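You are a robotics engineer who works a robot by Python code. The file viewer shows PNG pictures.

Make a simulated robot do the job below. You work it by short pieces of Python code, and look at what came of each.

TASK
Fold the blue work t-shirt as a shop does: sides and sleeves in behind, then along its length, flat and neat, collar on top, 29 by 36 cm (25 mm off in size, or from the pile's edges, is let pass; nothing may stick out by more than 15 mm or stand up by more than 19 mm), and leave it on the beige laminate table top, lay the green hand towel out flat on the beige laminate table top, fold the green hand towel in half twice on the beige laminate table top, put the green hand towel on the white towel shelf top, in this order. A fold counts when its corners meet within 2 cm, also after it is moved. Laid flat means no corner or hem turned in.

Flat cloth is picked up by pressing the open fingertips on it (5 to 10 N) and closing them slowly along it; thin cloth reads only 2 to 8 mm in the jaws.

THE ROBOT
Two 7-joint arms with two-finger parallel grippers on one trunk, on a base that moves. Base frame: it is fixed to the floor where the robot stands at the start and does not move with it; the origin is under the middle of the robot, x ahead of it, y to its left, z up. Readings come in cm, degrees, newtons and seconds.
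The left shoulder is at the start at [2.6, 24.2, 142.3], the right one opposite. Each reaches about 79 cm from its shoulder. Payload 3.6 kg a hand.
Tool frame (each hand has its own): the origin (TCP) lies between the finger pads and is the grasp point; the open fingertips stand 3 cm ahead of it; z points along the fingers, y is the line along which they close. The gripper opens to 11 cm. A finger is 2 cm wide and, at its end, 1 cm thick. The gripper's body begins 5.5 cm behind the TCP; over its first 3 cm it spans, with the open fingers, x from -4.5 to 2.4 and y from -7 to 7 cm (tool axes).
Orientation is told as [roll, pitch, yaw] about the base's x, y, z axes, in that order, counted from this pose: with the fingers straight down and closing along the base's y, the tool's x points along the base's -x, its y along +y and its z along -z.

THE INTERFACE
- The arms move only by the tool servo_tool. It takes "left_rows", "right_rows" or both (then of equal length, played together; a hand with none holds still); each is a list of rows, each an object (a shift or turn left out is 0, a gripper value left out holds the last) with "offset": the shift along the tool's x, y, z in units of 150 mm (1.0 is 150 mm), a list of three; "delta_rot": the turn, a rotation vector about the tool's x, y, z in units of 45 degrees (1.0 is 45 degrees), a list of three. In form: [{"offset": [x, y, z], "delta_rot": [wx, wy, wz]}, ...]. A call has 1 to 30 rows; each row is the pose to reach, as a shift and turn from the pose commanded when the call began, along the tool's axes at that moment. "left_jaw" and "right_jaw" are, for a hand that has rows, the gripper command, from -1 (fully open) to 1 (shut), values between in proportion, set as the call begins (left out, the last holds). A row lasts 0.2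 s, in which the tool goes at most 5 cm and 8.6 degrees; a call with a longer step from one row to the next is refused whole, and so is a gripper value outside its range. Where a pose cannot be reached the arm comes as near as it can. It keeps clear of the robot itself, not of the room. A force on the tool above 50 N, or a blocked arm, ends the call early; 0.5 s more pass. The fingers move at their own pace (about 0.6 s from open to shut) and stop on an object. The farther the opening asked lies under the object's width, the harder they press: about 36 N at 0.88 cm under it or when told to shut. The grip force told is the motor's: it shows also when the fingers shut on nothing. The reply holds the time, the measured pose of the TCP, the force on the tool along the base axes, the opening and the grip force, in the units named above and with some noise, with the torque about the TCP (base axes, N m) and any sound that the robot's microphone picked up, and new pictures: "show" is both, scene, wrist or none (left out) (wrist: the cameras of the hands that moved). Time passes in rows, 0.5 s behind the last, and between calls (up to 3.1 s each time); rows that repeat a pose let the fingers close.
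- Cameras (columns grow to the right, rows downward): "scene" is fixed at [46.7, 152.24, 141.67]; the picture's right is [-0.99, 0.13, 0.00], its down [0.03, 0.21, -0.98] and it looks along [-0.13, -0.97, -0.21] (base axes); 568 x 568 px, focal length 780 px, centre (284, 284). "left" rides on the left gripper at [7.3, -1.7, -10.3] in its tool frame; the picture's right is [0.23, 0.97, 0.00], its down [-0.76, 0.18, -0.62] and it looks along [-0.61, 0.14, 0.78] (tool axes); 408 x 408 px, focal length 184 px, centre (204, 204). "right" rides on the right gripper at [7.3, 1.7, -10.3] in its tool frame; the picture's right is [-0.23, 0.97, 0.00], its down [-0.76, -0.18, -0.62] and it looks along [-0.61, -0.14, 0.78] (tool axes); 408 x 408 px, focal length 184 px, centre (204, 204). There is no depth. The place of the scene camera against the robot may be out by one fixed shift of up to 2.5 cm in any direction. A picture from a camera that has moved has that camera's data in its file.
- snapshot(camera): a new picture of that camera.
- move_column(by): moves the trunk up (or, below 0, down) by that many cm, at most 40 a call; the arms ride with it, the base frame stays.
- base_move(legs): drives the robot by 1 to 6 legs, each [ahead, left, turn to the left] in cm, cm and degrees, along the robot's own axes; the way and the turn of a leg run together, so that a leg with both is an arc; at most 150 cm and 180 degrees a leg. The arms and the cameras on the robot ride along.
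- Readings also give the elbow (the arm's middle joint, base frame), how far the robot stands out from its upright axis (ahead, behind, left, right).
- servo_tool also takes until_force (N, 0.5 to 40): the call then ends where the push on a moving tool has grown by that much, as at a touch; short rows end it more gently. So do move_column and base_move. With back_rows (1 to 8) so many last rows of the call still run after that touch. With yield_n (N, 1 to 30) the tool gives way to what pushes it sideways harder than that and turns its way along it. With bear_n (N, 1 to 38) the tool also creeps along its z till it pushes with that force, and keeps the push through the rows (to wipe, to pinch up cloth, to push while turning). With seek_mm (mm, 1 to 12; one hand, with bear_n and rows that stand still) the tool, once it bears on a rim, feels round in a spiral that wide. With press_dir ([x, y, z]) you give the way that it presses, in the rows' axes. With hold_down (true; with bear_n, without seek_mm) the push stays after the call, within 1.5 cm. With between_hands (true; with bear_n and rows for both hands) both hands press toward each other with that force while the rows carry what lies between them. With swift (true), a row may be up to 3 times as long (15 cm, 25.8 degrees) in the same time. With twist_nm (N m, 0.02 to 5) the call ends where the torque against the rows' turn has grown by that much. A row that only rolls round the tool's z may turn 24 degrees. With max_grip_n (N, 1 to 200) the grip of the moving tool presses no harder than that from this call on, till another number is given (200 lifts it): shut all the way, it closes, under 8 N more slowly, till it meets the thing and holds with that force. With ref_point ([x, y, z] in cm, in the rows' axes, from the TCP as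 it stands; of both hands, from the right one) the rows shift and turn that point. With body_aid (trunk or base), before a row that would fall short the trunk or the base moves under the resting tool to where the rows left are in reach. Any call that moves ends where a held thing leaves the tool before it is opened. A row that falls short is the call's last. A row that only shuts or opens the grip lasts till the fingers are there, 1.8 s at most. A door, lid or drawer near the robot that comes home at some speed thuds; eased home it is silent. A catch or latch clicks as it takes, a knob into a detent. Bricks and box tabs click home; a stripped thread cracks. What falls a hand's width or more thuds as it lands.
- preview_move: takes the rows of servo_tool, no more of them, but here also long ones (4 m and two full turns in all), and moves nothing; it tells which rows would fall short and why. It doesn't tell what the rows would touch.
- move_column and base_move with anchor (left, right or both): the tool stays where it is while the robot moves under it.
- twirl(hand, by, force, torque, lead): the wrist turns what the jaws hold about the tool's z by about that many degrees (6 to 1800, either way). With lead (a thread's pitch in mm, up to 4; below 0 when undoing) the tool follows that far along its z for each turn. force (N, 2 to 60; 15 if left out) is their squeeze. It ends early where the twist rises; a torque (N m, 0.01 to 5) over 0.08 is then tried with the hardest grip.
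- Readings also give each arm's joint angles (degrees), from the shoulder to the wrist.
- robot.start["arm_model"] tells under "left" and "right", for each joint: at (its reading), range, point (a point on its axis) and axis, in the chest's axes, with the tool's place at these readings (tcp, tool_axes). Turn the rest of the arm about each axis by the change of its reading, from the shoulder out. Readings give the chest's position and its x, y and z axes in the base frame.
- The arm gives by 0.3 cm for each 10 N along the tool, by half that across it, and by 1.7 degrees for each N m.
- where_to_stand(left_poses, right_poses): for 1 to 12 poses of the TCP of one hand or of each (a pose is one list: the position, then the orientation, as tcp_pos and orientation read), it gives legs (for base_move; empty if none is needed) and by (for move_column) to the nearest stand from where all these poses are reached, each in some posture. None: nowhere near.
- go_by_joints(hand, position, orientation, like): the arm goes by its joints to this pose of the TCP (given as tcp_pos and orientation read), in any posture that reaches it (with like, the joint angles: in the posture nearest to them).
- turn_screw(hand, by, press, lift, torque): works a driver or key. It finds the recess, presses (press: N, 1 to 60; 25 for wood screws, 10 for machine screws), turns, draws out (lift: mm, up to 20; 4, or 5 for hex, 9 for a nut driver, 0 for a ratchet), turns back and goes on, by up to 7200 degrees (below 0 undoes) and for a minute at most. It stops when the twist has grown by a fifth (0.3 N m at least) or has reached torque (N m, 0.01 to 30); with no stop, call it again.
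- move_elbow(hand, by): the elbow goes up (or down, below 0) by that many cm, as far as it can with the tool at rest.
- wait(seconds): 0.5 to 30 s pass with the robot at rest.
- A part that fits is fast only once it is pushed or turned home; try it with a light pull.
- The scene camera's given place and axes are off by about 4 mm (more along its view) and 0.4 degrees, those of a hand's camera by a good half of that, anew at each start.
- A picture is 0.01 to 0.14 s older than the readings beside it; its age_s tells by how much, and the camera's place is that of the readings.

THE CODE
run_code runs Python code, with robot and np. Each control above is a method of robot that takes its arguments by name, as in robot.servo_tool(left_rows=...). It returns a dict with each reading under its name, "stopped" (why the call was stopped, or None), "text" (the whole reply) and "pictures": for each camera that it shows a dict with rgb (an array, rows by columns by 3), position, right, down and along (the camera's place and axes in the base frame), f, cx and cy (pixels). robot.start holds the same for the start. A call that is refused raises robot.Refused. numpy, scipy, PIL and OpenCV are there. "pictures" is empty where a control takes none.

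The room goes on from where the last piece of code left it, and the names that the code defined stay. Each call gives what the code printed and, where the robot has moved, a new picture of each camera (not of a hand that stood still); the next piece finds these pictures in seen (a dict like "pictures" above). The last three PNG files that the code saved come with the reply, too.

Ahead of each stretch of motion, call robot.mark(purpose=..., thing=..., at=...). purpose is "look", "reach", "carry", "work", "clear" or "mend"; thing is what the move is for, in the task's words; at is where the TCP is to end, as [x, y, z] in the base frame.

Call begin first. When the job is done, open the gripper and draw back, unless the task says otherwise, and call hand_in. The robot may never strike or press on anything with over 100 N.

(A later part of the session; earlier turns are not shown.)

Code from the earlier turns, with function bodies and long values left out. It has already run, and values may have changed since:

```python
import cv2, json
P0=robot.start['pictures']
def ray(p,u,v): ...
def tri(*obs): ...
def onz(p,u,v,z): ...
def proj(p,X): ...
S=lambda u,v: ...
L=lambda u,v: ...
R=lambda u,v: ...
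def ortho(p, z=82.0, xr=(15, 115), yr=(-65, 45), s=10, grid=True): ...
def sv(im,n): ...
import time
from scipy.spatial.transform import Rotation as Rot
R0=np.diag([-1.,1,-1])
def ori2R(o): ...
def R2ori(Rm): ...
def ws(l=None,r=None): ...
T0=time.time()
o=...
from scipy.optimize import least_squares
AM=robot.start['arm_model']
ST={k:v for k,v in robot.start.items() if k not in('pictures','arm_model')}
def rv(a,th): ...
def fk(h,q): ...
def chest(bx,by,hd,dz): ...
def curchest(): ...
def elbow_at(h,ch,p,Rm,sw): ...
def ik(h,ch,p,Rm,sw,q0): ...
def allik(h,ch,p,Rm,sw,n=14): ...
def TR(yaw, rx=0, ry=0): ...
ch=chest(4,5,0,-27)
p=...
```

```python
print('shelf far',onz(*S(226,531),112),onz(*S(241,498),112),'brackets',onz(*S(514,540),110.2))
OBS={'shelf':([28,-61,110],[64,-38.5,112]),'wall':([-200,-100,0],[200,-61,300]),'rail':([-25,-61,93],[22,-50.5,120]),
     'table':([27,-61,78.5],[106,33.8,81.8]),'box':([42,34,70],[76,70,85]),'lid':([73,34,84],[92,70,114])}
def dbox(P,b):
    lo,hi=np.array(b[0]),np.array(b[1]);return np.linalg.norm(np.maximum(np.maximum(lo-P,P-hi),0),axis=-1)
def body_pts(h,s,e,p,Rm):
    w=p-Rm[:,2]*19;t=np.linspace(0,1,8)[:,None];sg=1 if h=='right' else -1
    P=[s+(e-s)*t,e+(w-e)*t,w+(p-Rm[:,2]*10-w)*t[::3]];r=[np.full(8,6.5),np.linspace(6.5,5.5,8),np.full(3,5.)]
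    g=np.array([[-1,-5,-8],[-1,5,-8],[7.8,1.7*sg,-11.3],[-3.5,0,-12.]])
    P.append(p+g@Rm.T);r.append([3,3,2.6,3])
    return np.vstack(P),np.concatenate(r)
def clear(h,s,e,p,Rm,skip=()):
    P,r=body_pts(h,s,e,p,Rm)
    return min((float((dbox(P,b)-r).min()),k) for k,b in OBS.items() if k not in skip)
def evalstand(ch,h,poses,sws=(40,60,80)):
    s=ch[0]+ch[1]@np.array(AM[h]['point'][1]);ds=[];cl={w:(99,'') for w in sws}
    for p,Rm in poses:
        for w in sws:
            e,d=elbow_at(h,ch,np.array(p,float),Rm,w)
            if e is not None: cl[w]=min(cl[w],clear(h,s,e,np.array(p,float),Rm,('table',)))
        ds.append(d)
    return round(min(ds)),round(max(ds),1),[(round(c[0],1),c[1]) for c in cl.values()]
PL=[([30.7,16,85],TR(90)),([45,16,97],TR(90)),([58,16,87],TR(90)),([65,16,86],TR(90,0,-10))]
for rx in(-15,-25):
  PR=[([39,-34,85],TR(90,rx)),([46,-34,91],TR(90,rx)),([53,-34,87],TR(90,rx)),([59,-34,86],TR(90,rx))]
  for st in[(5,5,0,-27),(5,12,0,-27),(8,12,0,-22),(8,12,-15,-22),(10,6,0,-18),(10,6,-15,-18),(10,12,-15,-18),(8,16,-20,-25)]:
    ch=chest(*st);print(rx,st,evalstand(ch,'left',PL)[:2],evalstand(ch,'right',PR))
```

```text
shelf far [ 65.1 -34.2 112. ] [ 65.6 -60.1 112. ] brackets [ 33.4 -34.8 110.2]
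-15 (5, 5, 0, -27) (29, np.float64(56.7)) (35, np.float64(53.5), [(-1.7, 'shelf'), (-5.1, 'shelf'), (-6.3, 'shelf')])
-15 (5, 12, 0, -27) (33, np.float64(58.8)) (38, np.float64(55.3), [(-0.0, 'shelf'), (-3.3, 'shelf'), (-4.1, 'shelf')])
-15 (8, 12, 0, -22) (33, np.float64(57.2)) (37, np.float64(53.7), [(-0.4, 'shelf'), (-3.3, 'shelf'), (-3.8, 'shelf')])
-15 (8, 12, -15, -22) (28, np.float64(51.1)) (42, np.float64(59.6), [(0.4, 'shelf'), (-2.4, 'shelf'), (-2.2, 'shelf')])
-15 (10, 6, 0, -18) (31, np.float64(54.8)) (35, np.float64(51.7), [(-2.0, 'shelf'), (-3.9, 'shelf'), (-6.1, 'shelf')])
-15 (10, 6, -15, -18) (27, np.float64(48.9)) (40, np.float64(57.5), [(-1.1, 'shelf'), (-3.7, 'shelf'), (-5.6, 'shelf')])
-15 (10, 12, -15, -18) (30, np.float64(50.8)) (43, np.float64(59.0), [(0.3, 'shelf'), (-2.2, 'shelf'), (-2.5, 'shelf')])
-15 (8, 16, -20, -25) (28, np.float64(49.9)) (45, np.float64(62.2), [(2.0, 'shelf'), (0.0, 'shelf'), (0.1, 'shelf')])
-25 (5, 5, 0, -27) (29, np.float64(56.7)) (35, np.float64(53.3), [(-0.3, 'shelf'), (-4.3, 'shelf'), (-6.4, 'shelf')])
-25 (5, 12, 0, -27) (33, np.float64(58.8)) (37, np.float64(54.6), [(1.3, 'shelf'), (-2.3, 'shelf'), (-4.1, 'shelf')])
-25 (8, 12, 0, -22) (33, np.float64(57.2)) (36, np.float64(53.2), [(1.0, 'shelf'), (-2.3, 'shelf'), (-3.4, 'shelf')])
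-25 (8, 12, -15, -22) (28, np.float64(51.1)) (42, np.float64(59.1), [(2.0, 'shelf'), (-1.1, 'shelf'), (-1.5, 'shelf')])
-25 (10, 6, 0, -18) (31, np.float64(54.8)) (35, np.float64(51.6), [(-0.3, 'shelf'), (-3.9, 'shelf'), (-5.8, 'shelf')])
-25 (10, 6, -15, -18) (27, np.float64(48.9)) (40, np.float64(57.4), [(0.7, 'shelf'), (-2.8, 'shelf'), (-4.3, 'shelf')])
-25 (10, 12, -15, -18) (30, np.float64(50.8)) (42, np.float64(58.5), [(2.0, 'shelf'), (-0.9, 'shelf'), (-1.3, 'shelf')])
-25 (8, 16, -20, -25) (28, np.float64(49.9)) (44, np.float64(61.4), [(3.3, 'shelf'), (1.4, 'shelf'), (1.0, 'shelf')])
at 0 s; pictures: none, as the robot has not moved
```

```python
print(onz(*R(611,330),112),onz(*R(683,690),112))
OBS['shelf']=([28,-61,110],[66,-38.4,112])
def body_pts(h,s,e,p,Rm):
    w=p-Rm[:,2]*19;t=np.linspace(0,1,10)[:,None];sg=1 if h=='right' else -1
    P=[s+(e-s)*t,e+(w-e)*t,w+(p-Rm[:,2]*10-w)*t[::3]];r=[np.full(10,5.2),np.linspace(5.2,4.8,10),np.full(4,4.5)]
    g=np.array([[-1,-5,-8],[-1,5,-8],[7.8,1.7*sg,-11.3],[-3.5,0,-12.]])
    P.append(p+g@Rm.T);r.append([3,3,2.6,3])
    return np.vstack(P),np.concatenate(r)
def chestclear(st,h,poses):
    Rz=rv([0,0,1],np.radians(st[2]));b=([-20,-17,107+st[3]],[14.5,17,150+st[3]]);m=99
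    for p,Rm in poses:
        p=np.array(p,float);w=p-Rm[:,2]*19
        P,r=body_pts(h,w,w,p,Rm);P=(P-[st[0],st[1],0])@Rz
        m=min(m,(dbox(P,b)-r).min())
    return round(float(m),1)
import itertools
PR=[([39,-34,85],TR(90,-25)),([46,-34,91],TR(90,-25)),([53,-34,87],TR(90,-25)),([58,-34,86],TR(90,-25))]
res=[]
for st in itertools.product((2,5,8,11),(8,12,16,20,24),(0,-8,-16),(-12,-17,-22,-27,-32)):
    ch=chest(*st);a=evalstand(ch,'left',PL,(60,));
    if a[1]>58.5 or a[0]<27: continue
    b=evalstand(ch,'right',PR,(40,65,90))
    if b[1]>58.5: continue
    res.append((min(c[0] for c in b[2]),st,a[:2],b,chestclear(st,'left',PL),chestclear(st,'right',PR)))
res.sort(key=lambda r:-r[0])
for r in res[:14]: print(r)
```

```text
[ 28.2 -38.6 112. ] [ 62.8 -39.2 112. ]
(3.3, (8, 24, -8, -27), (38, np.float64(58.3)), (43, np.float64(58.2), [(3.3, 'shelf'), (3.3, 'shelf'), (3.3, 'shelf')]), 1.0, 31.3)
(3.3, (8, 24, -8, -32), (36, np.float64(57.6)), (42, np.float64(57.4), [(3.3, 'shelf'), (3.3, 'shelf'), (3.3, 'shelf')]), 1.0, 31.3)
(3.3, (11, 24, 0, -32), (37, np.float64(58.2)), (37, np.float64(51.9), [(3.3, 'shelf'), (3.3, 'shelf'), (3.3, 'shelf')]), -2.8, 30.4)
(3.3, (11, 24, -8, -22), (38, np.float64(57.0)), (43, np.float64(56.9), [(3.3, 'shelf'), (3.3, 'shelf'), (3.3, 'shelf')]), -2.0, 29.8)
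(3.3, (11, 24, -8, -27), (36, np.float64(55.8)), (41, np.float64(55.6), [(3.3, 'shelf'), (3.3, 'shelf'), (3.3, 'shelf')]), -2.0, 29.8)
(3.3, (11, 24, -8, -32), (35, np.float64(55.1)), (39, np.float64(54.8), [(3.3, 'shelf'), (3.3, 'shelf'), (3.3, 'shelf')]), -2.0, 29.8)
(3.3, (11, 24, -16, -32), (33, np.float64(51.9)), (42, np.float64(57.9), [(3.3, 'shelf'), (3.3, 'shelf'), (3.3, 'shelf')]), -1.4, 29.9)
(3.2, (5, 20, -8, -32), (35, np.float64(58.1)), (42, np.float64(58.5), [(3.3, 'shelf'), (3.3, 'shelf'), (3.2, 'shelf')]), 3.4, 29.7)
(3.2, (11, 20, -16, -22), (33, np.float64(51.7)), (43, np.float64(58.3), [(3.3, 'shelf'), (3.3, 'shelf'), (3.2, 'shelf')]), -2.5, 26.6)
(2.9, (8, 20, -8, -22), (36, np.float64(57.4)), (43, np.float64(57.9), [(3.3, 'shelf'), (3.0, 'shelf'), (2.9, 'shelf')]), 0.4, 27.9)
(2.9, (11, 20, -8, -17), (38, np.float64(56.5)), (43, np.float64(57.0), [(3.3, 'shelf'), (2.9, 'shelf'), (2.9, 'shelf')]), -2.5, 26.3)
(2.8, (11, 20, -16, -27), (31, np.float64(50.5)), (41, np.float64(57.0), [(3.3, 'shelf'), (3.2, 'shelf'), (2.8, 'shelf')]), -2.5, 26.6)
(2.7, (11, 20, -16, -32), (29, np.float64(49.6)), (40, np.float64(56.2), [(3.3, 'shelf'), (3.3, 'shelf'), (2.7, 'shelf')]), -2.5, 26.6)
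(2.5, (8, 20, -8, -27), (34, np.float64(56.2)), (41, np.float64(56.6), [(3.3, 'shelf'), (3.0, 'shelf'), (2.5, 'shelf')]), 0.4, 27.9)
at 0 s; pictures: none, as the robot has not moved
```

```python
for z in (5,15,25):
    print(z,'base front',onz(*L(690,92),z),onz(*L(775,78),z),onz(*L(540,20),z),onz(*R(760,122),z),onz(*R(675,105),z),onz(*R(900,70),z))
def ony(p,u,v,y):
    o,d=ray(p,u,v);return o+d*(y-o[1])/d[1]
print('leg',ony(*S(622,1100),31),ony(*S(582,1100),31),ony(*S(622,1220),31))
for z in (0,):print('far leg foot',onz(*R(540,258),z),onz(*R(935,145),z))
sv(ortho(P0['right'],15,xr=(-20,60),yr=(-65,45),s=8),'a');sv(ortho(P0['left'],15,xr=(-20,60),yr=(-65,65),s=8),'b')
```

```text
5 base front [17.7 10.2  5. ] [12.1 25.8  5. ] [ 14.6 -20.3   5. ] [19.3 -6.5  5. ] [ 12.9 -22.6   5. ] [18.  19.9  5. ]
15 base front [18.8  9.3 15. ] [13.5 24.  15. ] [ 15.9 -19.1  15. ] [19.4 -8.6 15. ] [ 13.4 -23.5  15. ] [18.2 16.1 15. ]
25 base front [19.9  8.5 25. ] [15.  22.1 25. ] [ 17.1 -17.9  25. ] [ 19.5 -10.6  25. ] [ 14.  -24.5  25. ] [18.3 12.2 25. ]
leg [30.  31.  76.1] [33.2 31.  76.3] [30.  31.  65.6]
far leg foot [ 31.4 -56.9   0. ] [31.4 29.9  0. ]
at 0 s; pictures: a.png, b.png
```

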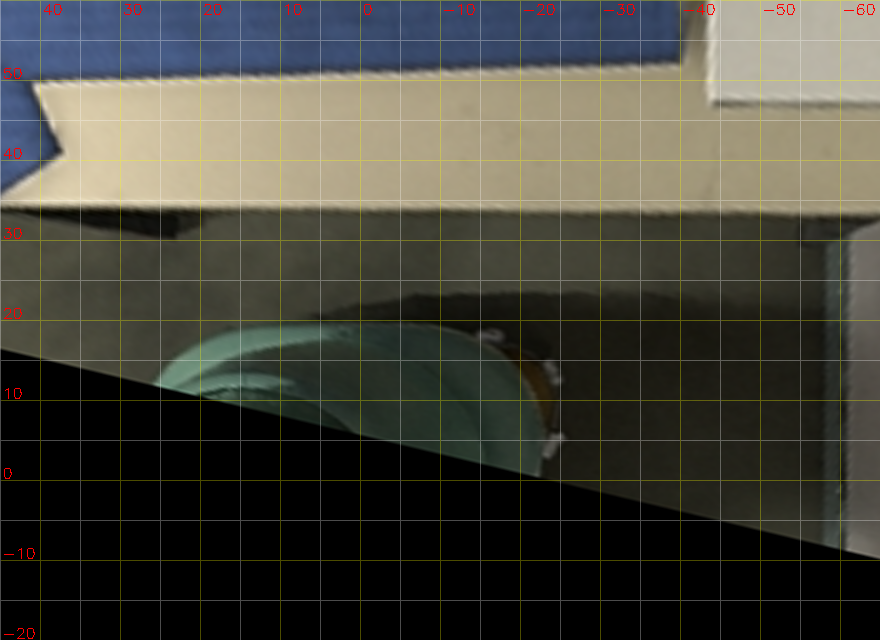

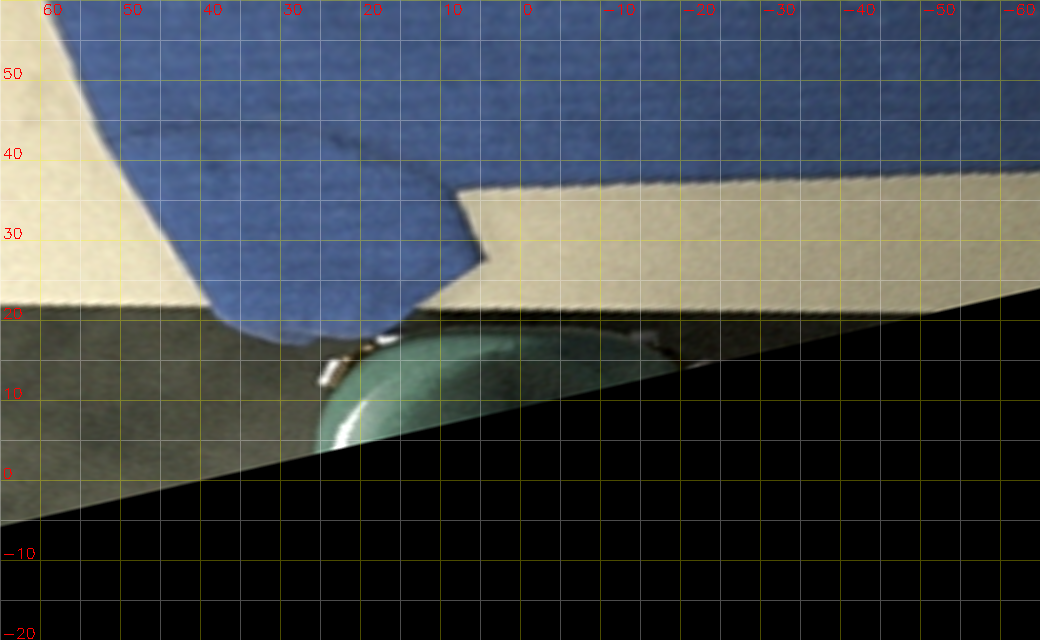

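```python
from scipy.interpolate import CubicSpline, PchipInterpolator
from scipy.spatial.transform import Slerp
def upd(o,quiet=False):
    for k,v in o.items():
        if k not in('pictures','text'): ST[k]=v
    if not quiet: rep(o)
    return o
def pose(h): return np.array(ST[h+'_tcp_pos'],float),ori2R(ST[h+'_orientation'])
def tip(h):
    p,Rm=pose(h);return p+3*Rm[:,2]
def armclear(h):
    ch=curchest();s=ch[0]+ch[1]@np.array(AM[h]['point'][1]);p,Rm=pose(h)
    c=clear(h,s,np.array(ST[h+'_elbow']),p,Rm,('table',));return round(c[0],1),c[1]
def rep(o):
    print('t',o.get('t'),'stopped:',o.get('stopped'),'base',ST['robot x, y, heading'],'chest',ST['chest position'])
    for h in('left','right'):
        print(' ',h,'tip',tip(h),'ori',ST[h+'_orientation'],'F',ST[h+'_ft_force'],'w',ST[h+'_grip_width'],ST[h+'_grip_force'],'q',np.round(ST[h+'_joint angles']).astype(int).tolist(),'el',np.round(ST[h+'_elbow']),armclear(h))
    ex=[l for l in o['text'].split('\n') if not l.startswith(('left_','right_','t:','trunk travel','robot x','stands out','chest '))]
    if ex: print('  ',ex)
def path(h,wps,n,ease=True):
    # wps: list of (fingertip position, R); smooth path from the present pose, n samples
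    p0,Ra=pose(h);P=np.array([p0+3*Ra[:,2]]+[np.array(w[0],float) for w in wps]);Rs=[Ra]+[w[1] for w in wps]
    rr=Rot.from_matrix(np.array(Rs))
    seg=np.maximum(np.maximum(np.linalg.norm(np.diff(P,axis=0),axis=1)/5,np.degrees((rr[:-1].inv()*rr[1:]).magnitude())/8.6),1e-3)
    s=np.r_[0,np.cumsum(seg)]/seg.sum()
    t=np.arange(1,n+1)/n
    if ease: t=.5*t+.5*(3*t*t-2*t**3)
    t=np.clip(t,0,s[-1])
    return list(zip(PchipInterpolator(s,P)(t),Slerp(s,rr)(t).as_matrix()))
def torows(h,pts):
    p0,Ra=pose(h)
    return [{'offset':(Ra.T@(p-3*Rm[:,2]-p0)/15).tolist(),'delta_rot':(np.degrees(Rot.from_matrix(Ra.T@Rm).as_rotvec())/45).tolist()} for p,Rm in pts]
def stepok(rows,lim=1.):
    o=np.array([[0,0,0]]+[r['offset'] for r in rows])*15;rr=Rot.from_rotvec(np.radians(np.array([[0,0,0]]+[r['delta_rot'] for r in rows])*45))
    return np.linalg.norm(np.diff(o,axis=0),axis=1).max()<=4.9*lim and np.degrees((rr[:-1].inv()*rr[1:]).magnitude()).max()<=8.4
def mkrows(L=None,R=None,n=None,speed=1.):
    W={h:w for h,w in(('left',L),('right',R)) if w}
    for k in ([n] if n else range(2,31)):
        rows={h+'_rows':torows(h,path(h,w,k)) for h,w in W.items()}
        if all(stepok(r,speed) for r in rows.values()): break
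    return rows
def jaw(w): return float(np.clip(1-2*w/11,-1,1))
def go(L=None,R=None,n=None,speed=1.,lw=None,rw=None,check=True,dry=False,**kw):
    rows=mkrows(L,R,n,speed)
    if check or dry:
        t=robot.preview_move(**rows)['text']
        if dry or 'every row' not in t:
            print('PREVIEW:',len(list(rows.values())[0]),t)
            if dry: return
            raise RuntimeError('short')
    if lw is not None: kw['left_jaw']=jaw(lw)
    if rw is not None: kw['right_jaw']=jaw(rw)
    return upd(robot.servo_tool(**rows,**kw))
def snap(c):
    return robot.snapshot(camera=c)['pictures'][c]
def big(p,n,k=3,box=None):
    im=p['rgb'] if box is None else p['rgb'][box[1]:box[3],box[0]:box[2]]
    sv(cv2.resize(im,None,fx=k,fy=k,interpolation=cv2.INTER_CUBIC),n)
robot.mark(purpose='reach',thing='blue work t-shirt',at=[30.7,16,85])
o=upd(robot.base_move(legs=[[3.6,20.3,-8]]))
P1={c:snap(c) for c in('left','right')}
o=upd(robot.move_column(by=-29))
```

```text
t 2.3 stopped: None base [5.08, 19.85, -8.1] chest [5.59, 19.61, 142.34]
  left tip [ 45.4  13.4 141.9] ori [0.0, 0.2, -8.2] F [-0.3, -0.3, -0.2] w 10.99 0.0 q [126, 7, -97, 78, -95, 117, -150] el [ 37.  41. 160.] (46.3, 'lid')
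  right tip [ 27.1 -22.  138.6] ori [-0.1, 0.2, -8.2] F [0.0, -0.2, -0.3] w 10.99 0.0 q [14, 140, -6, 122, 164, -89, 43] el [ -1. -24. 166.] (30.9, 'wall')
t 6.4 stopped: None base [5.08, 19.85, -8.1] chest [12.08, 18.76, 113.34]
  left tip [ 45.3  13.5 113. ] ori [0.1, 0.0, -8.2] F [-0.2, -0.5, 0.3] w 10.99 0.1 q [139, 11, -93, 92, -91, 114, -137] el [ 42.  42. 132.] (28.9, 'lid')
  right tip [ 29.5 -22.5 108. ] ori [-0.4, 3.8, -8.3] F [-0.1, 0.1, 0.1] w 10.99 0.1 q [32, 135, -9, 128, 164, -97, 51] el [  3. -27. 134.] (9.8, 'shelf')
   ['the right hand was carried 2.7 cm aside']
at 6 s; pictures: scene, right, left
```

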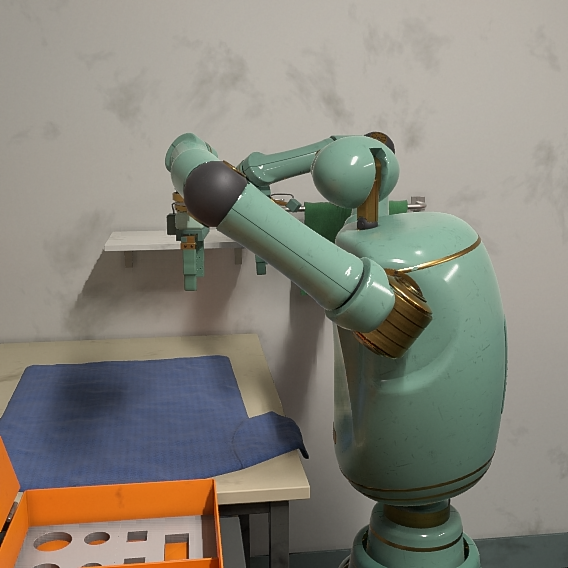

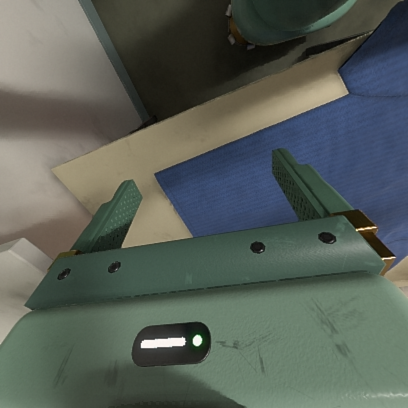

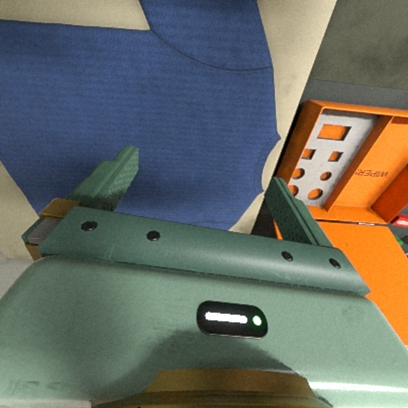

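```python
print(ST['chest axes'],ST['trunk travel left (down, up)'])
sv(ortho(seen['left'],82.1,xr=(20,100),yr=(-45,40),s=12),'a');sv(ortho(seen['right'],82.1,xr=(20,70),yr=(-65,20),s=12),'b');sv(ortho(P1['left'],82.1),'c')
RL=TR(91.8);RR=TR(91.8,-25)
go(L=[([31,16,88],RL)],dry=True)
go(R=[([39,-33,88],RR)],dry=True)
ch=curchest()
for h,p,Rm in(('left',[31,16,85],RL),('right',[39,-33,85],RR),('right',[55,-33,87],RR)):
    for sw in(40,60,80): print(h,sw,[ (r[0].round(0).tolist(),round(r[3])) for r in allik(h,ch,np.array(p,float),Rm,sw,8)],evalstand(ch,h,[(p,Rm)],(sw,)))
```

```text
[[0.9704, -0.136, -0.1996], [0.1388, 0.9903, 0.0002], [0.1977, -0.0279, 0.9799]] [-24.7, 51.6]
PREVIEW: 15 left hand would fall short: row 12, 13, 14, 15 (row 12: the arm would meet the robot's body; short by 0.5 cm and 2.0 degrees; the last pose is in reach with the trunk moved by 5.0 cm; with body_aid the robot looks for a place from which the rows are in reach)
PREVIEW: 16 every row is in reach
left 40 [([132.0, -13.0, -127.0, 129.0, -102.0, 44.0, 40.0], 10), ([132.0, -13.0, -127.0, 129.0, 101.0, -44.0, -118.0], 10)] (31, np.float64(31.1), [(16.6, 'box')])
left 60 [([117.0, -3.0, -120.0, 129.0, -115.0, 66.0, 31.0], 15), ([117.0, -3.0, -120.0, 129.0, 102.0, -66.0, -112.0], 15)] (31, np.float64(31.1), [(16.6, 'box')])
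left 80 [([102.0, 4.0, -109.0, 129.0, -129.0, 89.0, 20.0], 15), ([102.0, 4.0, -109.0, 129.0, 104.0, -89.0, -107.0], 15)] (31, np.float64(31.1), [(16.6, 'box')])
right 40 [([-32.0, 127.0, 3.0, 118.0, 89.0, -64.0, -24.0], 20)] (36, np.float64(36.1), [(4.8, 'shelf')])
right 60 [([-39.0, 111.0, 20.0, 118.0, 90.0, -85.0, -24.0], 26), ([132.0, 74.0, -147.0, 118.0, -145.0, 92.0, 101.0], 0), ([132.0, 74.0, -147.0, 118.0, 90.0, -92.0, -24.0], 0)] (36, np.float64(36.1), [(2.3, 'shelf')])
right 80 [([-66.0, 101.0, 55.0, 118.0, 90.0, -100.0, -24.0], 0), ([90.0, 81.0, -99.0, 118.0, -156.0, 105.0, 89.0], 8), ([90.0, 81.0, -99.0, 118.0, 91.0, -105.0, -24.0], 26)] (36, np.float64(36.1), [(3.1, 'shelf')])
right 40 [([-53.0, 142.0, 26.0, 82.0, 114.0, -69.0, -45.0], 5), ([124.0, 42.0, -147.0, 81.0, -111.0, 75.0, 96.0], 0), ([124.0, 42.0, -147.0, 82.0, 111.0, -75.0, -43.0], 0)] (49, np.float64(49.3), [(7.3, 'shelf')])
right 60 [([-64.0, 132.0, 49.0, 82.0, 106.0, -86.0, -39.0], 2), ([116.0, 48.0, -131.0, 82.0, -124.0, 86.0, 91.0], 16), ([116.0, 48.0, -131.0, 82.0, 106.0, -86.0, -39.0], 16)] (49, np.float64(49.3), [(4.4, 'shelf')])
right 80 [([99.0, 54.0, -102.0, 82.0, -145.0, 103.0, 80.0], 19), ([99.0, 54.0, -102.0, 82.0, 99.0, -103.0, -36.0], 45)] (49, np.float64(49.3), [(1.6, 'shelf')])
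at 6 s; pictures: scene, a.png, b.png, c.png
```

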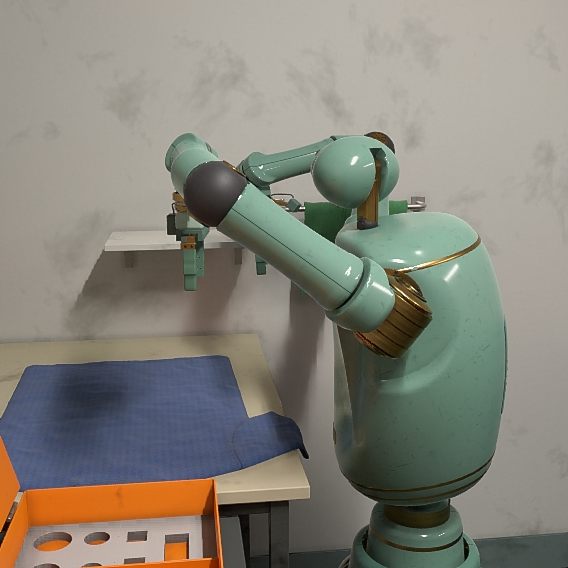

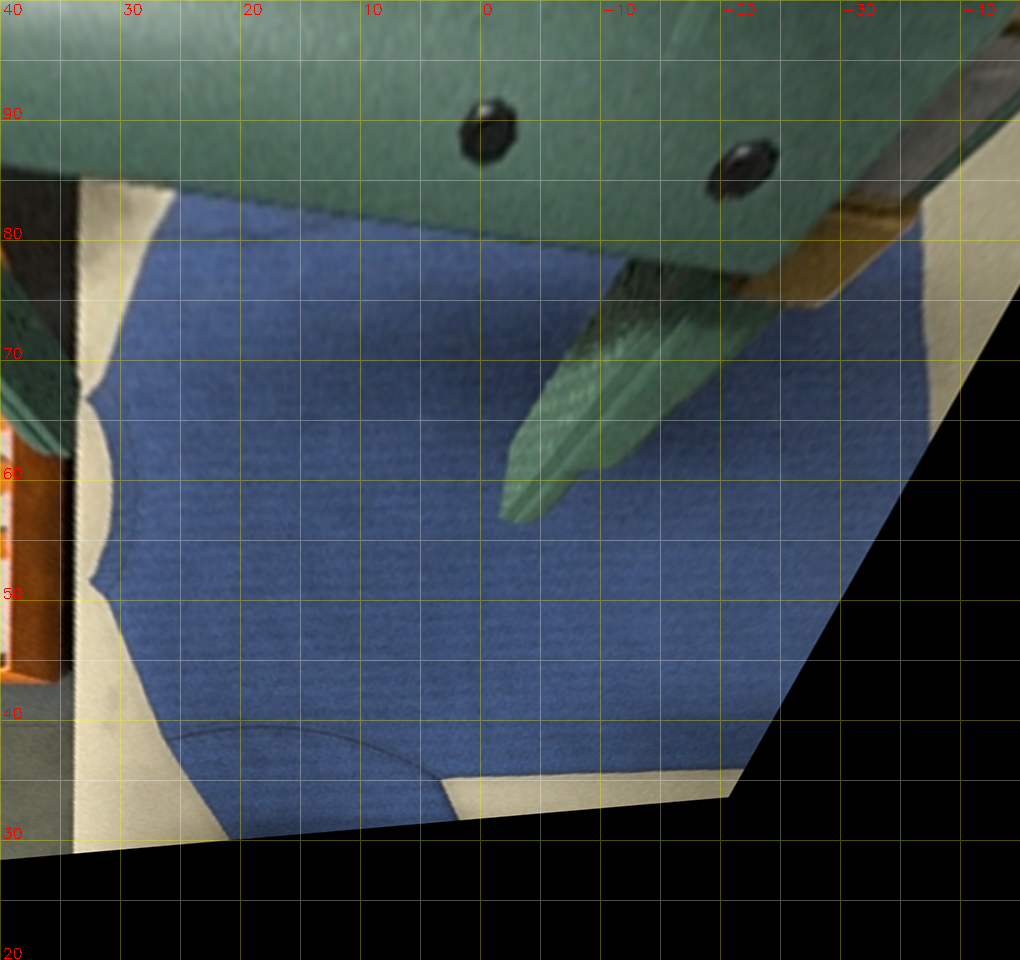

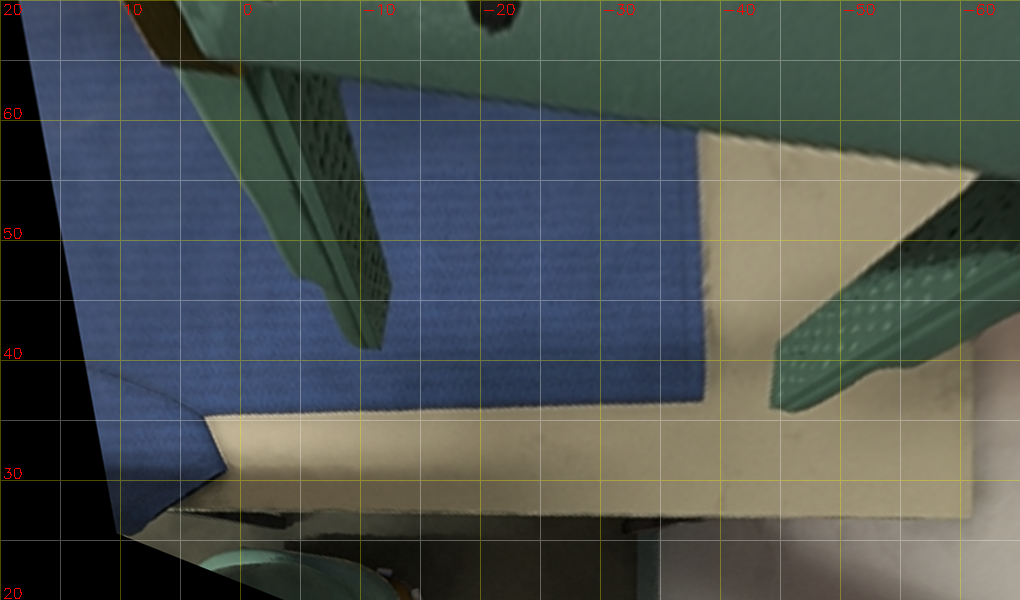

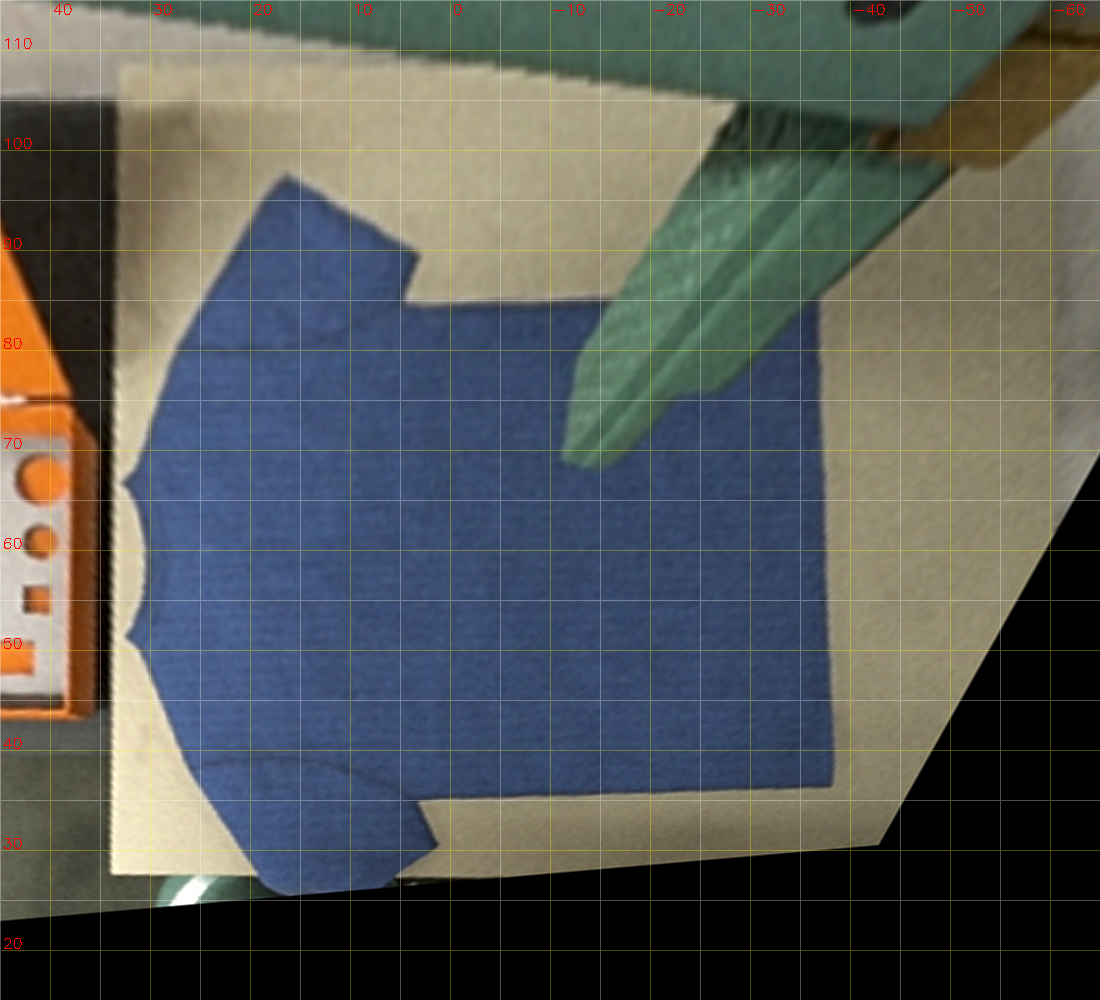

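```python
o=upd(robot.move_column(by=5.5))
go(L=[([31,16,82],RL)],dry=True)
go(L=[([31,16,88],RL),([31,16,82],RL),([45,16,95],RL),([58,16,84],RL),([65,16,83],RL)],dry=True,n=30)
go(R=[([39,-34,88],RR),([39,-34,82],RR),([46,-34,88],RR),([53,-34,84],RR),([58,-34,83],RR)],dry=True,n=30)
```

```text
t 7.7 stopped: None base [5.08, 19.84, -8.1] chest [10.22, 19.02, 118.88]
  left tip [ 45.5  13.5 118.3] ori [0.1, 0.2, -8.3] F [0.2, 0.1, 0.4] w 10.99 0.1 q [136, 10, -96, 88, -91, 114, -140] el [ 41.  42. 137.] (30.8, 'lid')
  right tip [ 29.6 -22.5 113.3] ori [-0.4, 3.9, -8.3] F [-0.2, 0.0, -0.1] w 10.99 0.1 q [23, 138, -8, 125, 164, -92, 46] el [  3. -26. 141.] (13.4, 'shelf')
PREVIEW: 15 every row is in reach
PREVIEW: 30 left hand would fall short: row 13, 14, 15, 16, 17, 18 (row 13: the arm would meet the robot's body; short by 1.6 cm and 4.0 degrees; another posture of the arm reaches the last pose; with body_aid the robot looks for a place from which the rows are in reach)
PREVIEW: 30 right hand would fall short: row 29, 30 (row 29: joint 1, 2 at its end (1 is at the shoulder); short by 2.0 cm and 0.0 degrees; another posture of the arm reaches the last pose; with body_aid the robot looks for a place from which the rows are in reach)
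at 8 s; pictures: scene, right, left
```

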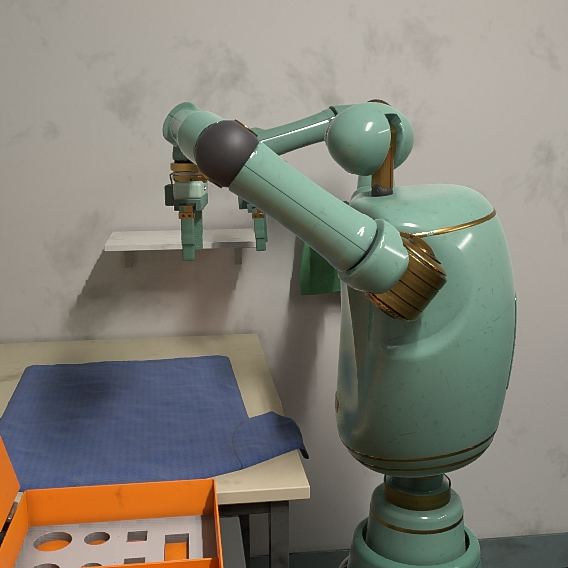

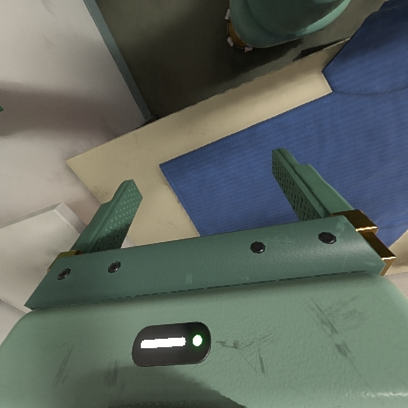

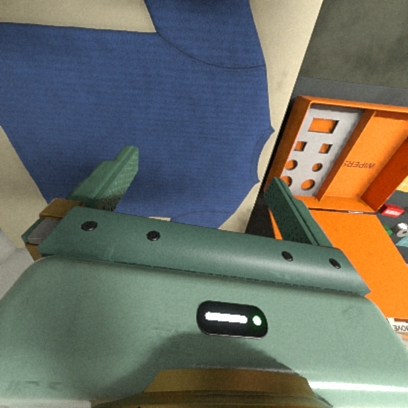

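```python
def jclear(h,q1,n=25):
    q0=np.array(ST[h+'_joint angles']);c,Rc=curchest();out=[]
    for t in np.linspace(0,1,n):
        x,Rm,pts=fk(h,q0+(np.array(q1)-q0)*t)
        cl=clear(h,c+Rc@pts[1],c+Rc@pts[3],c+Rc@x,Rc@Rm,('table',));out.append((round(cl[0],1),cl[1],(c+Rc@x).round().tolist(),(c+Rc@pts[3]).round().tolist()))
    return out
ch=curchest()
pR=np.array([39,-30,92.])-3*RR[:,2]
for sw in(60,70,80): print(sw,[ (r[0].round(0).tolist(),round(r[3])) for r in allik('right',ch,pR,RR,sw,10)])
qR=ik('right',ch,pR,RR,72,[105,75,-115,115,90,-95,-24]);print(qR)
for a in jclear('right',qR[0],12):print(a)
for p in([39,-34,82],[46,-34,88],[53,-34,84],[58,-34,83]):
    pp=np.array(p)-3*RR[:,2]
    print(p,[(sw,round(ik('right',ch,pp,RR,sw,qR[0])[3]),evalstand(ch,'right',[(pp,RR)],(sw,))[2]) for sw in(45,60,75,90)])
```

```text
60 [([-39.0, 117.0, 24.0, 121.0, 100.0, -90.0, -18.0], 23), ([135.0, 67.0, -147.0, 121.0, -139.0, 97.0, 104.0], 0), ([135.0, 67.0, -147.0, 121.0, 100.0, -97.0, -17.0], 0)]
70 [([-51.0, 110.0, 40.0, 121.0, 100.0, -101.0, -16.0], 15), ([129.0, 70.0, -140.0, 121.0, -142.0, 101.0, 101.0], 7), ([129.0, 70.0, -140.0, 121.0, 100.0, -101.0, -16.0], 7)]
80 [([-66.0, 106.0, 59.0, 121.0, 101.0, -110.0, -15.0], 0), ([107.0, 75.0, -113.0, 121.0, -152.0, 113.0, 92.0], 12), ([107.0, 75.0, -113.0, 121.0, 102.0, -113.0, -14.0], 23)]
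(array([ 126.1,   71.1, -135.7,  121.2,  100.7, -103.5,  -16.1]), np.float64(0.0003469186421999599), np.float64(0.03647349119325655), np.float64(11.315241415126621))
(13.4, 'shelf', [30.0, -22.0, 116.0], [3.0, -26.0, 141.0])
(9.3, 'shelf', [28.0, -26.0, 115.0], [-0.0, -28.0, 138.0])
(5.2, 'shelf', [27.0, -29.0, 112.0], [-2.0, -30.0, 134.0])
(1.2, 'shelf', [26.0, -30.0, 108.0], [-3.0, -32.0, 130.0])
(-0.7, 'shelf', [27.0, -30.0, 104.0], [-2.0, -33.0, 126.0])
(0.8, 'shelf', [28.0, -30.0, 101.0], [-1.0, -35.0, 123.0])
(3.1, 'shelf', [29.0, -28.0, 98.0], [1.0, -36.0, 120.0])
(3.6, 'shelf', [31.0, -27.0, 96.0], [4.0, -36.0, 119.0])
(4.1, 'shelf', [33.0, -26.0, 94.0], [8.0, -36.0, 118.0])
(4.6, 'shelf', [35.0, -26.0, 93.0], [11.0, -36.0, 118.0])
(5.1, 'shelf', [37.0, -27.0, 93.0], [14.0, -36.0, 120.0])
(4.9, 'shelf', [39.0, -29.0, 95.0], [16.0, -35.0, 122.0])
[39, -34, 82] [(45, 0, [(4.4, 'shelf')]), (60, 6, [(2.6, 'shelf')]), (75, 35, [(2.9, 'shelf')]), (90, 35, [(4.6, 'shelf')])]
[46, -34, 88] [(45, 0, [(4.0, 'shelf')]), (60, 8, [(4.0, 'shelf')]), (75, 34, [(2.5, 'shelf')]), (90, 45, [(1.9, 'shelf')])]
[53, -34, 84] [(45, 2, [(7.3, 'shelf')]), (60, 20, [(5.5, 'shelf')]), (75, 41, [(3.3, 'shelf')]), (90, 60, [(3.1, 'shelf')])]
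[58, -34, 83] [(45, 7, [(8.6, 'shelf')]), (60, 24, [(7.9, 'shelf')]), (75, 43, [(6.8, 'shelf')]), (90, 57, [(6.6, 'shelf')])]
at 8 s; pictures: none, as the robot has not moved
```

```python
for tp in([40,-20,98],[42,-15,100],[42,-20,92],[45,-12,98],[45,-18,94]):
  for sw in(65,75):
    pR=np.array(tp,float)-3*RR[:,2];q=ik('right',ch,pR,RR,sw,qR[0]);j=jclear('right',q[0]);print(tp,sw,q[0].round(),round(q[3]),min(j))
```

```text
[40, -20, 98] 65 [ 135.   53. -135.  128.  119. -106.    1.] 12 (2.9, 'shelf', [28.0, -26.0, 107.0], [-1.0, -33.0, 127.0])
[40, -20, 98] 75 [ 123.   59. -120.  128.  122. -120.    7.] 16 (2.8, 'shelf', [27.0, -26.0, 107.0], [-1.0, -34.0, 127.0])
[42, -15, 100] 65 [ 131.   45. -126.  124.  127. -110.    8.] 20 (3.7, 'shelf', [29.0, -25.0, 108.0], [-0.0, -34.0, 127.0])
[42, -15, 100] 75 [ 120.   49. -113.  124.  131. -124.   15.] 20 (3.7, 'shelf', [28.0, -25.0, 108.0], [-0.0, -34.0, 127.0])
[42, -20, 92] 65 [ 121.   51. -132.  122.  109. -102.    1.] 15 (1.7, 'shelf', [28.0, -27.0, 106.0], [-1.0, -34.0, 127.0])
[42, -20, 92] 75 [ 110.   56. -117.  122.  110. -114.    5.] 22 (1.5, 'shelf', [28.0, -28.0, 105.0], [-0.0, -34.0, 127.0])
[45, -12, 98] 65 [ 124.   38. -122.  117.  126. -110.    9.] 25 (3.3, 'shelf', [30.0, -25.0, 107.0], [1.0, -34.0, 126.0])
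[45, -12, 98] 75 [ 114.   41. -110.  117.  128. -123.   16.] 27 (3.1, 'shelf', [29.0, -26.0, 108.0], [1.0, -34.0, 127.0])
[45, -18, 94] 65 [ 121.   46. -128.  116.  115. -104.    0.] 19 (1.8, 'shelf', [29.0, -27.0, 106.0], [-0.0, -34.0, 127.0])
[45, -18, 94] 75 [ 111.   50. -114.  116.  116. -116.    5.] 28 (1.6, 'shelf', [29.0, -27.0, 105.0], [1.0, -35.0, 126.0])
at 8 s; pictures: none, as the robot has not moved
```

```python
pR=np.array([42,-15,101.])-3*RR[:,2];q=ik('right',ch,pR,RR,65,qR[0])[0]
robot.mark(purpose='reach',thing='blue work t-shirt',at=[39,-33,85])
o=upd(robot.go_by_joints(hand='right',position=pR.tolist(),orientation=R2ori(RR).tolist(),like=q.tolist()))
o=go(L=[([33,16,92],RL),([31,16,85.5],RL)],R=[([39.2,-30,89],RR),([39.2,-34.5,85.5],RR)],lw=4,rw=3.6)
```

```text
t 11.3 stopped: None base [5.08, 19.84, -8.1] chest [10.21, 19.02, 118.84]
  left tip [ 45.4  13.5 118.4] ori [0.0, 0.1, -8.2] F [0.2, 0.0, 0.1] w 10.99 0.0 q [136, 10, -96, 88, -90, 113, -140] el [ 40.  42. 137.] (30.9, 'lid')
  right tip [ 42.  -15.  100.9] ori [0.9, 25.0, 91.9] F [-0.2, 0.2, -0.4] w 10.99 0.1 q [133, 45, -126, 124, 129, -111, 8] el [ 26. -28. 131.] (16.1, 'shelf')
t 15.4 stopped: None base [5.08, 19.85, -8.1] chest [10.21, 19.01, 118.84]
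  left tip [30.8 16.  85.5] ori [0.1, 0.0, 91.9] F [0.1, 0.0, 0.1] w 4.02 0.0 q [98, 5, -113, 126, -129, 85, 18] el [ 47.  38. 117.] (18.3, 'box')
  right tip [ 39.2 -34.5  85.5] ori [0.7, 25.0, 92.1] F [0.2, -0.1, 0.2] w 3.59 0.0 q [104, 75, -122, 112, 88, -94, -26] el [ 15. -36. 118.] (2.6, 'shelf')
   ["left joints allow a turn about the tool's z of: [70.0, -180.0]", "right joints allow a turn about the tool's z of: [190.0, -140.0]"]
at 15 s; pictures: scene, right, left
```

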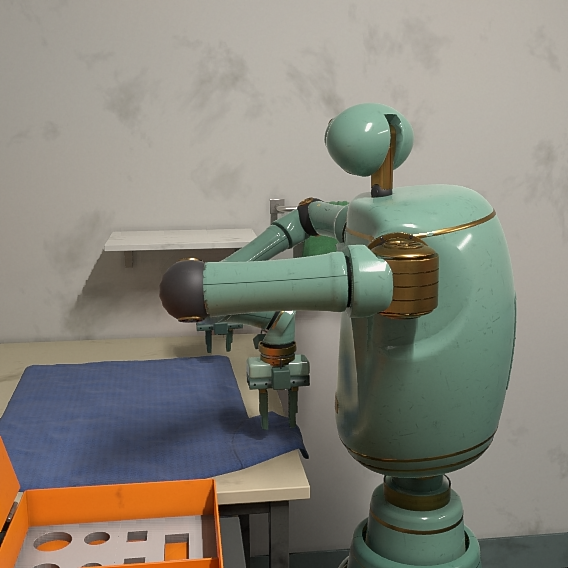

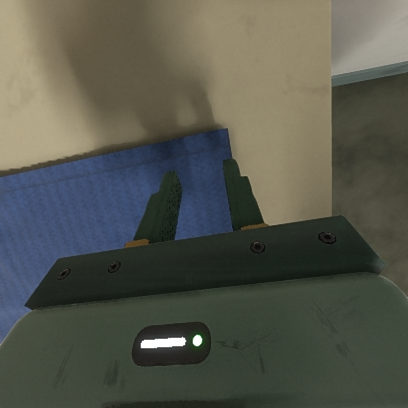

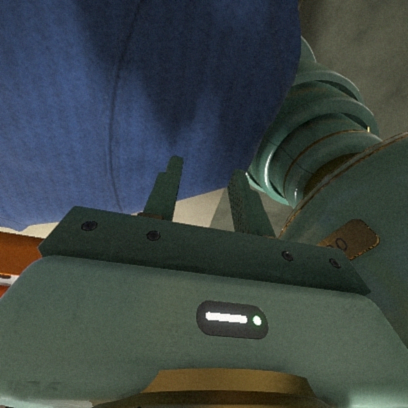

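```python
def orth(p,z,xr,yr,s,marks=()):
    im=ortho(p,z,xr,yr,s,False);ov=im.copy();H,W=im.shape[:2];st=1 if s>=25 else 5
    for x in range(int(np.ceil(xr[0])),int(xr[1])+1):
        if x%st==0: r=int((xr[1]-x)*s);cv2.line(ov,(0,r),(W,r),(255,255,255) if x%(5 if st==1 else 10) else (255,255,0),1)
    for y in range(int(np.ceil(yr[0])),int(yr[1])+1):
        if y%st==0: c=int((yr[1]-y)*s);cv2.line(ov,(c,0),(c,H),(255,255,255) if y%(5 if st==1 else 10) else (255,255,0),1)
    im=cv2.addWeighted(ov,.22,im,.78,0)
    for x in range(int(np.ceil(xr[0]/5))*5,int(xr[1])+1,5): cv2.putText(im,str(x),(2,int((xr[1]-x)*s)-2),0,.5,(255,60,60),1)
    for y in range(int(np.ceil(yr[0]/5))*5,int(yr[1])+1,5): cv2.putText(im,str(y),(int((yr[1]-y)*s)+2,14),0,.45,(255,60,60),1)
    for m in marks: cv2.circle(im,(int((yr[1]-m[1])*s),int((xr[1]-m[0])*s)),4,(255,0,0),-1)
    return im
def gam(im,g=.7): return (255*(im/255.)**g).astype(np.uint8)
sv(gam(orth(seen['right'],82.1,(24,52),(-46,-22),32)),'a');sv(gam(orth(seen['left'],82.1,(20,48),(3,30),32)),'b');big(seen['scene'],'c',4,(130,180,380,480))
```

```text
at 15 s; pictures: a.png, b.png, c.png
```

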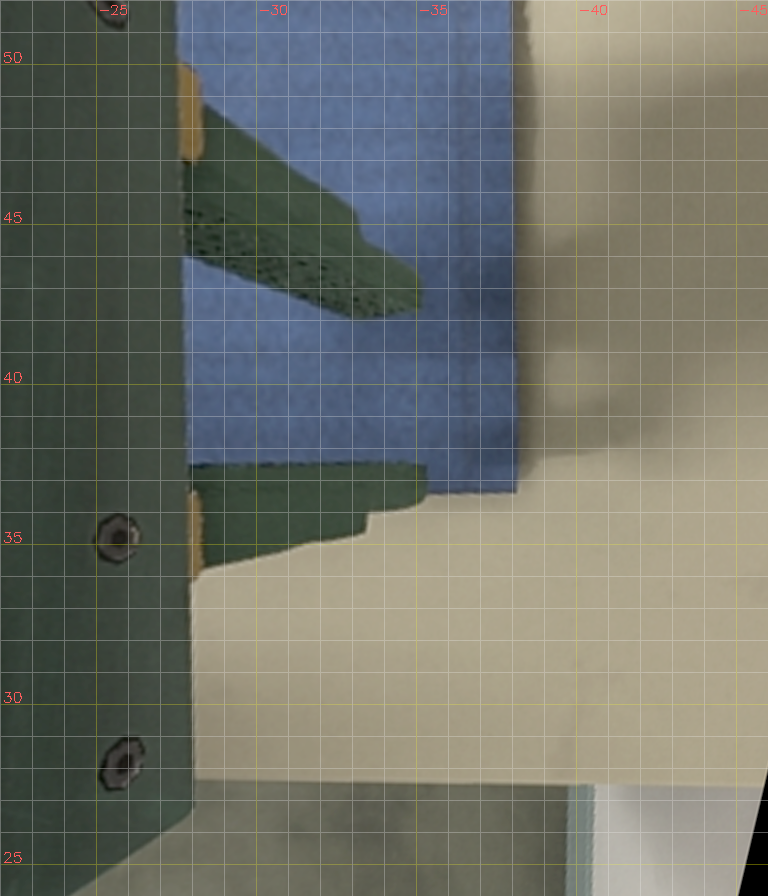

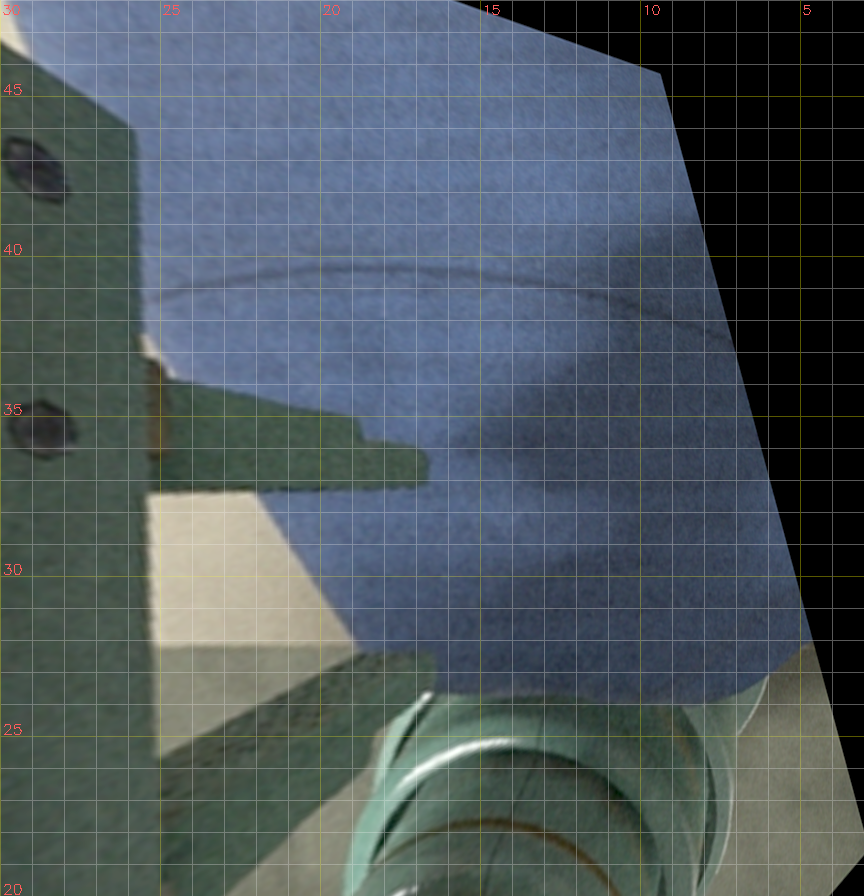

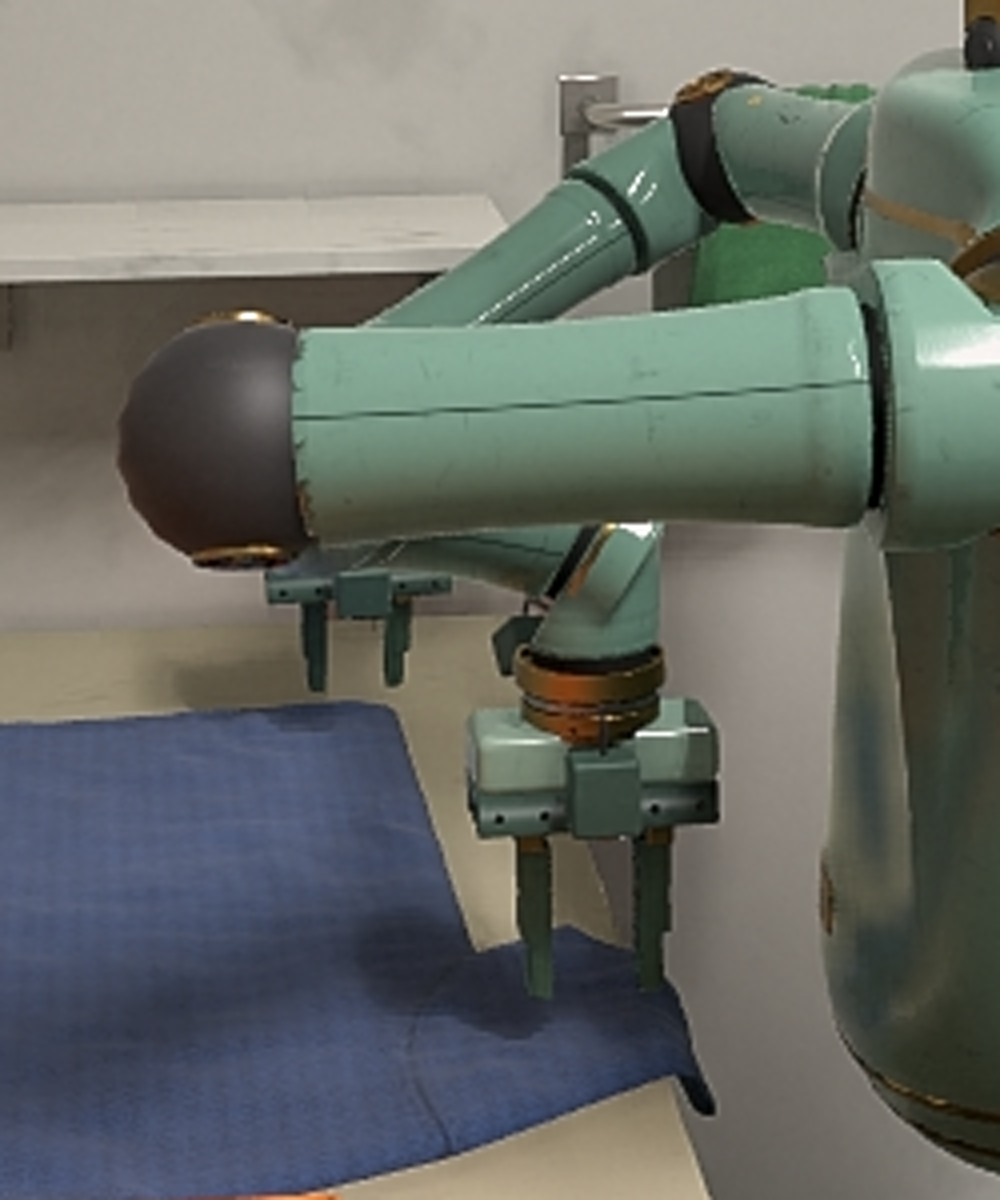

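```python
still=lambda n:[{'offset':[0,0,0]}]*n
robot.mark(purpose='reach',thing='blue work t-shirt',at=[31.1,16,85])
o=go(L=[([31.1,16,82.9],RL)],R=[([39.4,-35.2,83.2],RR)],n=4,until_force=5)
o=upd(robot.servo_tool(left_rows=still(4),right_rows=still(4),bear_n=7))
```

```text
t 16.9 stopped: None base [5.08, 19.84, -8.1] chest [10.21, 19.02, 118.84]
  left tip [31.1 16.  82.9] ori [0.1, 0.0, 91.9] F [0.1, -0.2, 0.2] w 4.02 0.1 q [95, 5, -116, 123, -132, 83, 18] el [ 46.  38. 116.] (16.9, 'box')
  right tip [ 39.4 -35.1  83.2] ori [0.7, 25.0, 92.1] F [0.1, 0.1, -0.2] w 3.59 0.0 q [100, 73, -122, 108, 84, -90, -28] el [ 16. -36. 117.] (2.3, 'shelf')
   ["left joints allow a turn about the tool's z of: [70.0, -180.0]", "right joints allow a turn about the tool's z of: [200.0, -140.0]"]
t 18.1 stopped: None base [5.08, 19.85, -8.1] chest [10.17, 19.07, 118.86]
  left tip [31.2 16.  82.4] ori [-0.1, 0.1, 91.9] F [1.4, 1.0, 7.3] w 4.02 0.0 q [94, 4, -116, 122, -132, 83, 18] el [ 46.  38. 115.] (16.7, 'box')
  right tip [ 39.4 -35.5  82.6] ori [0.5, 25.0, 92.0] F [-0.6, 1.0, 3.1] w 3.59 0.1 q [99, 73, -122, 107, 83, -88, -28] el [ 16. -36. 117.] (2.1, 'shelf')
   ["left joints allow a turn about the tool's z of: [80.0, -180.0]", "right joints allow a turn about the tool's z of: [200.0, -140.0]"]
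at 18 s; pictures: scene, right, left
```

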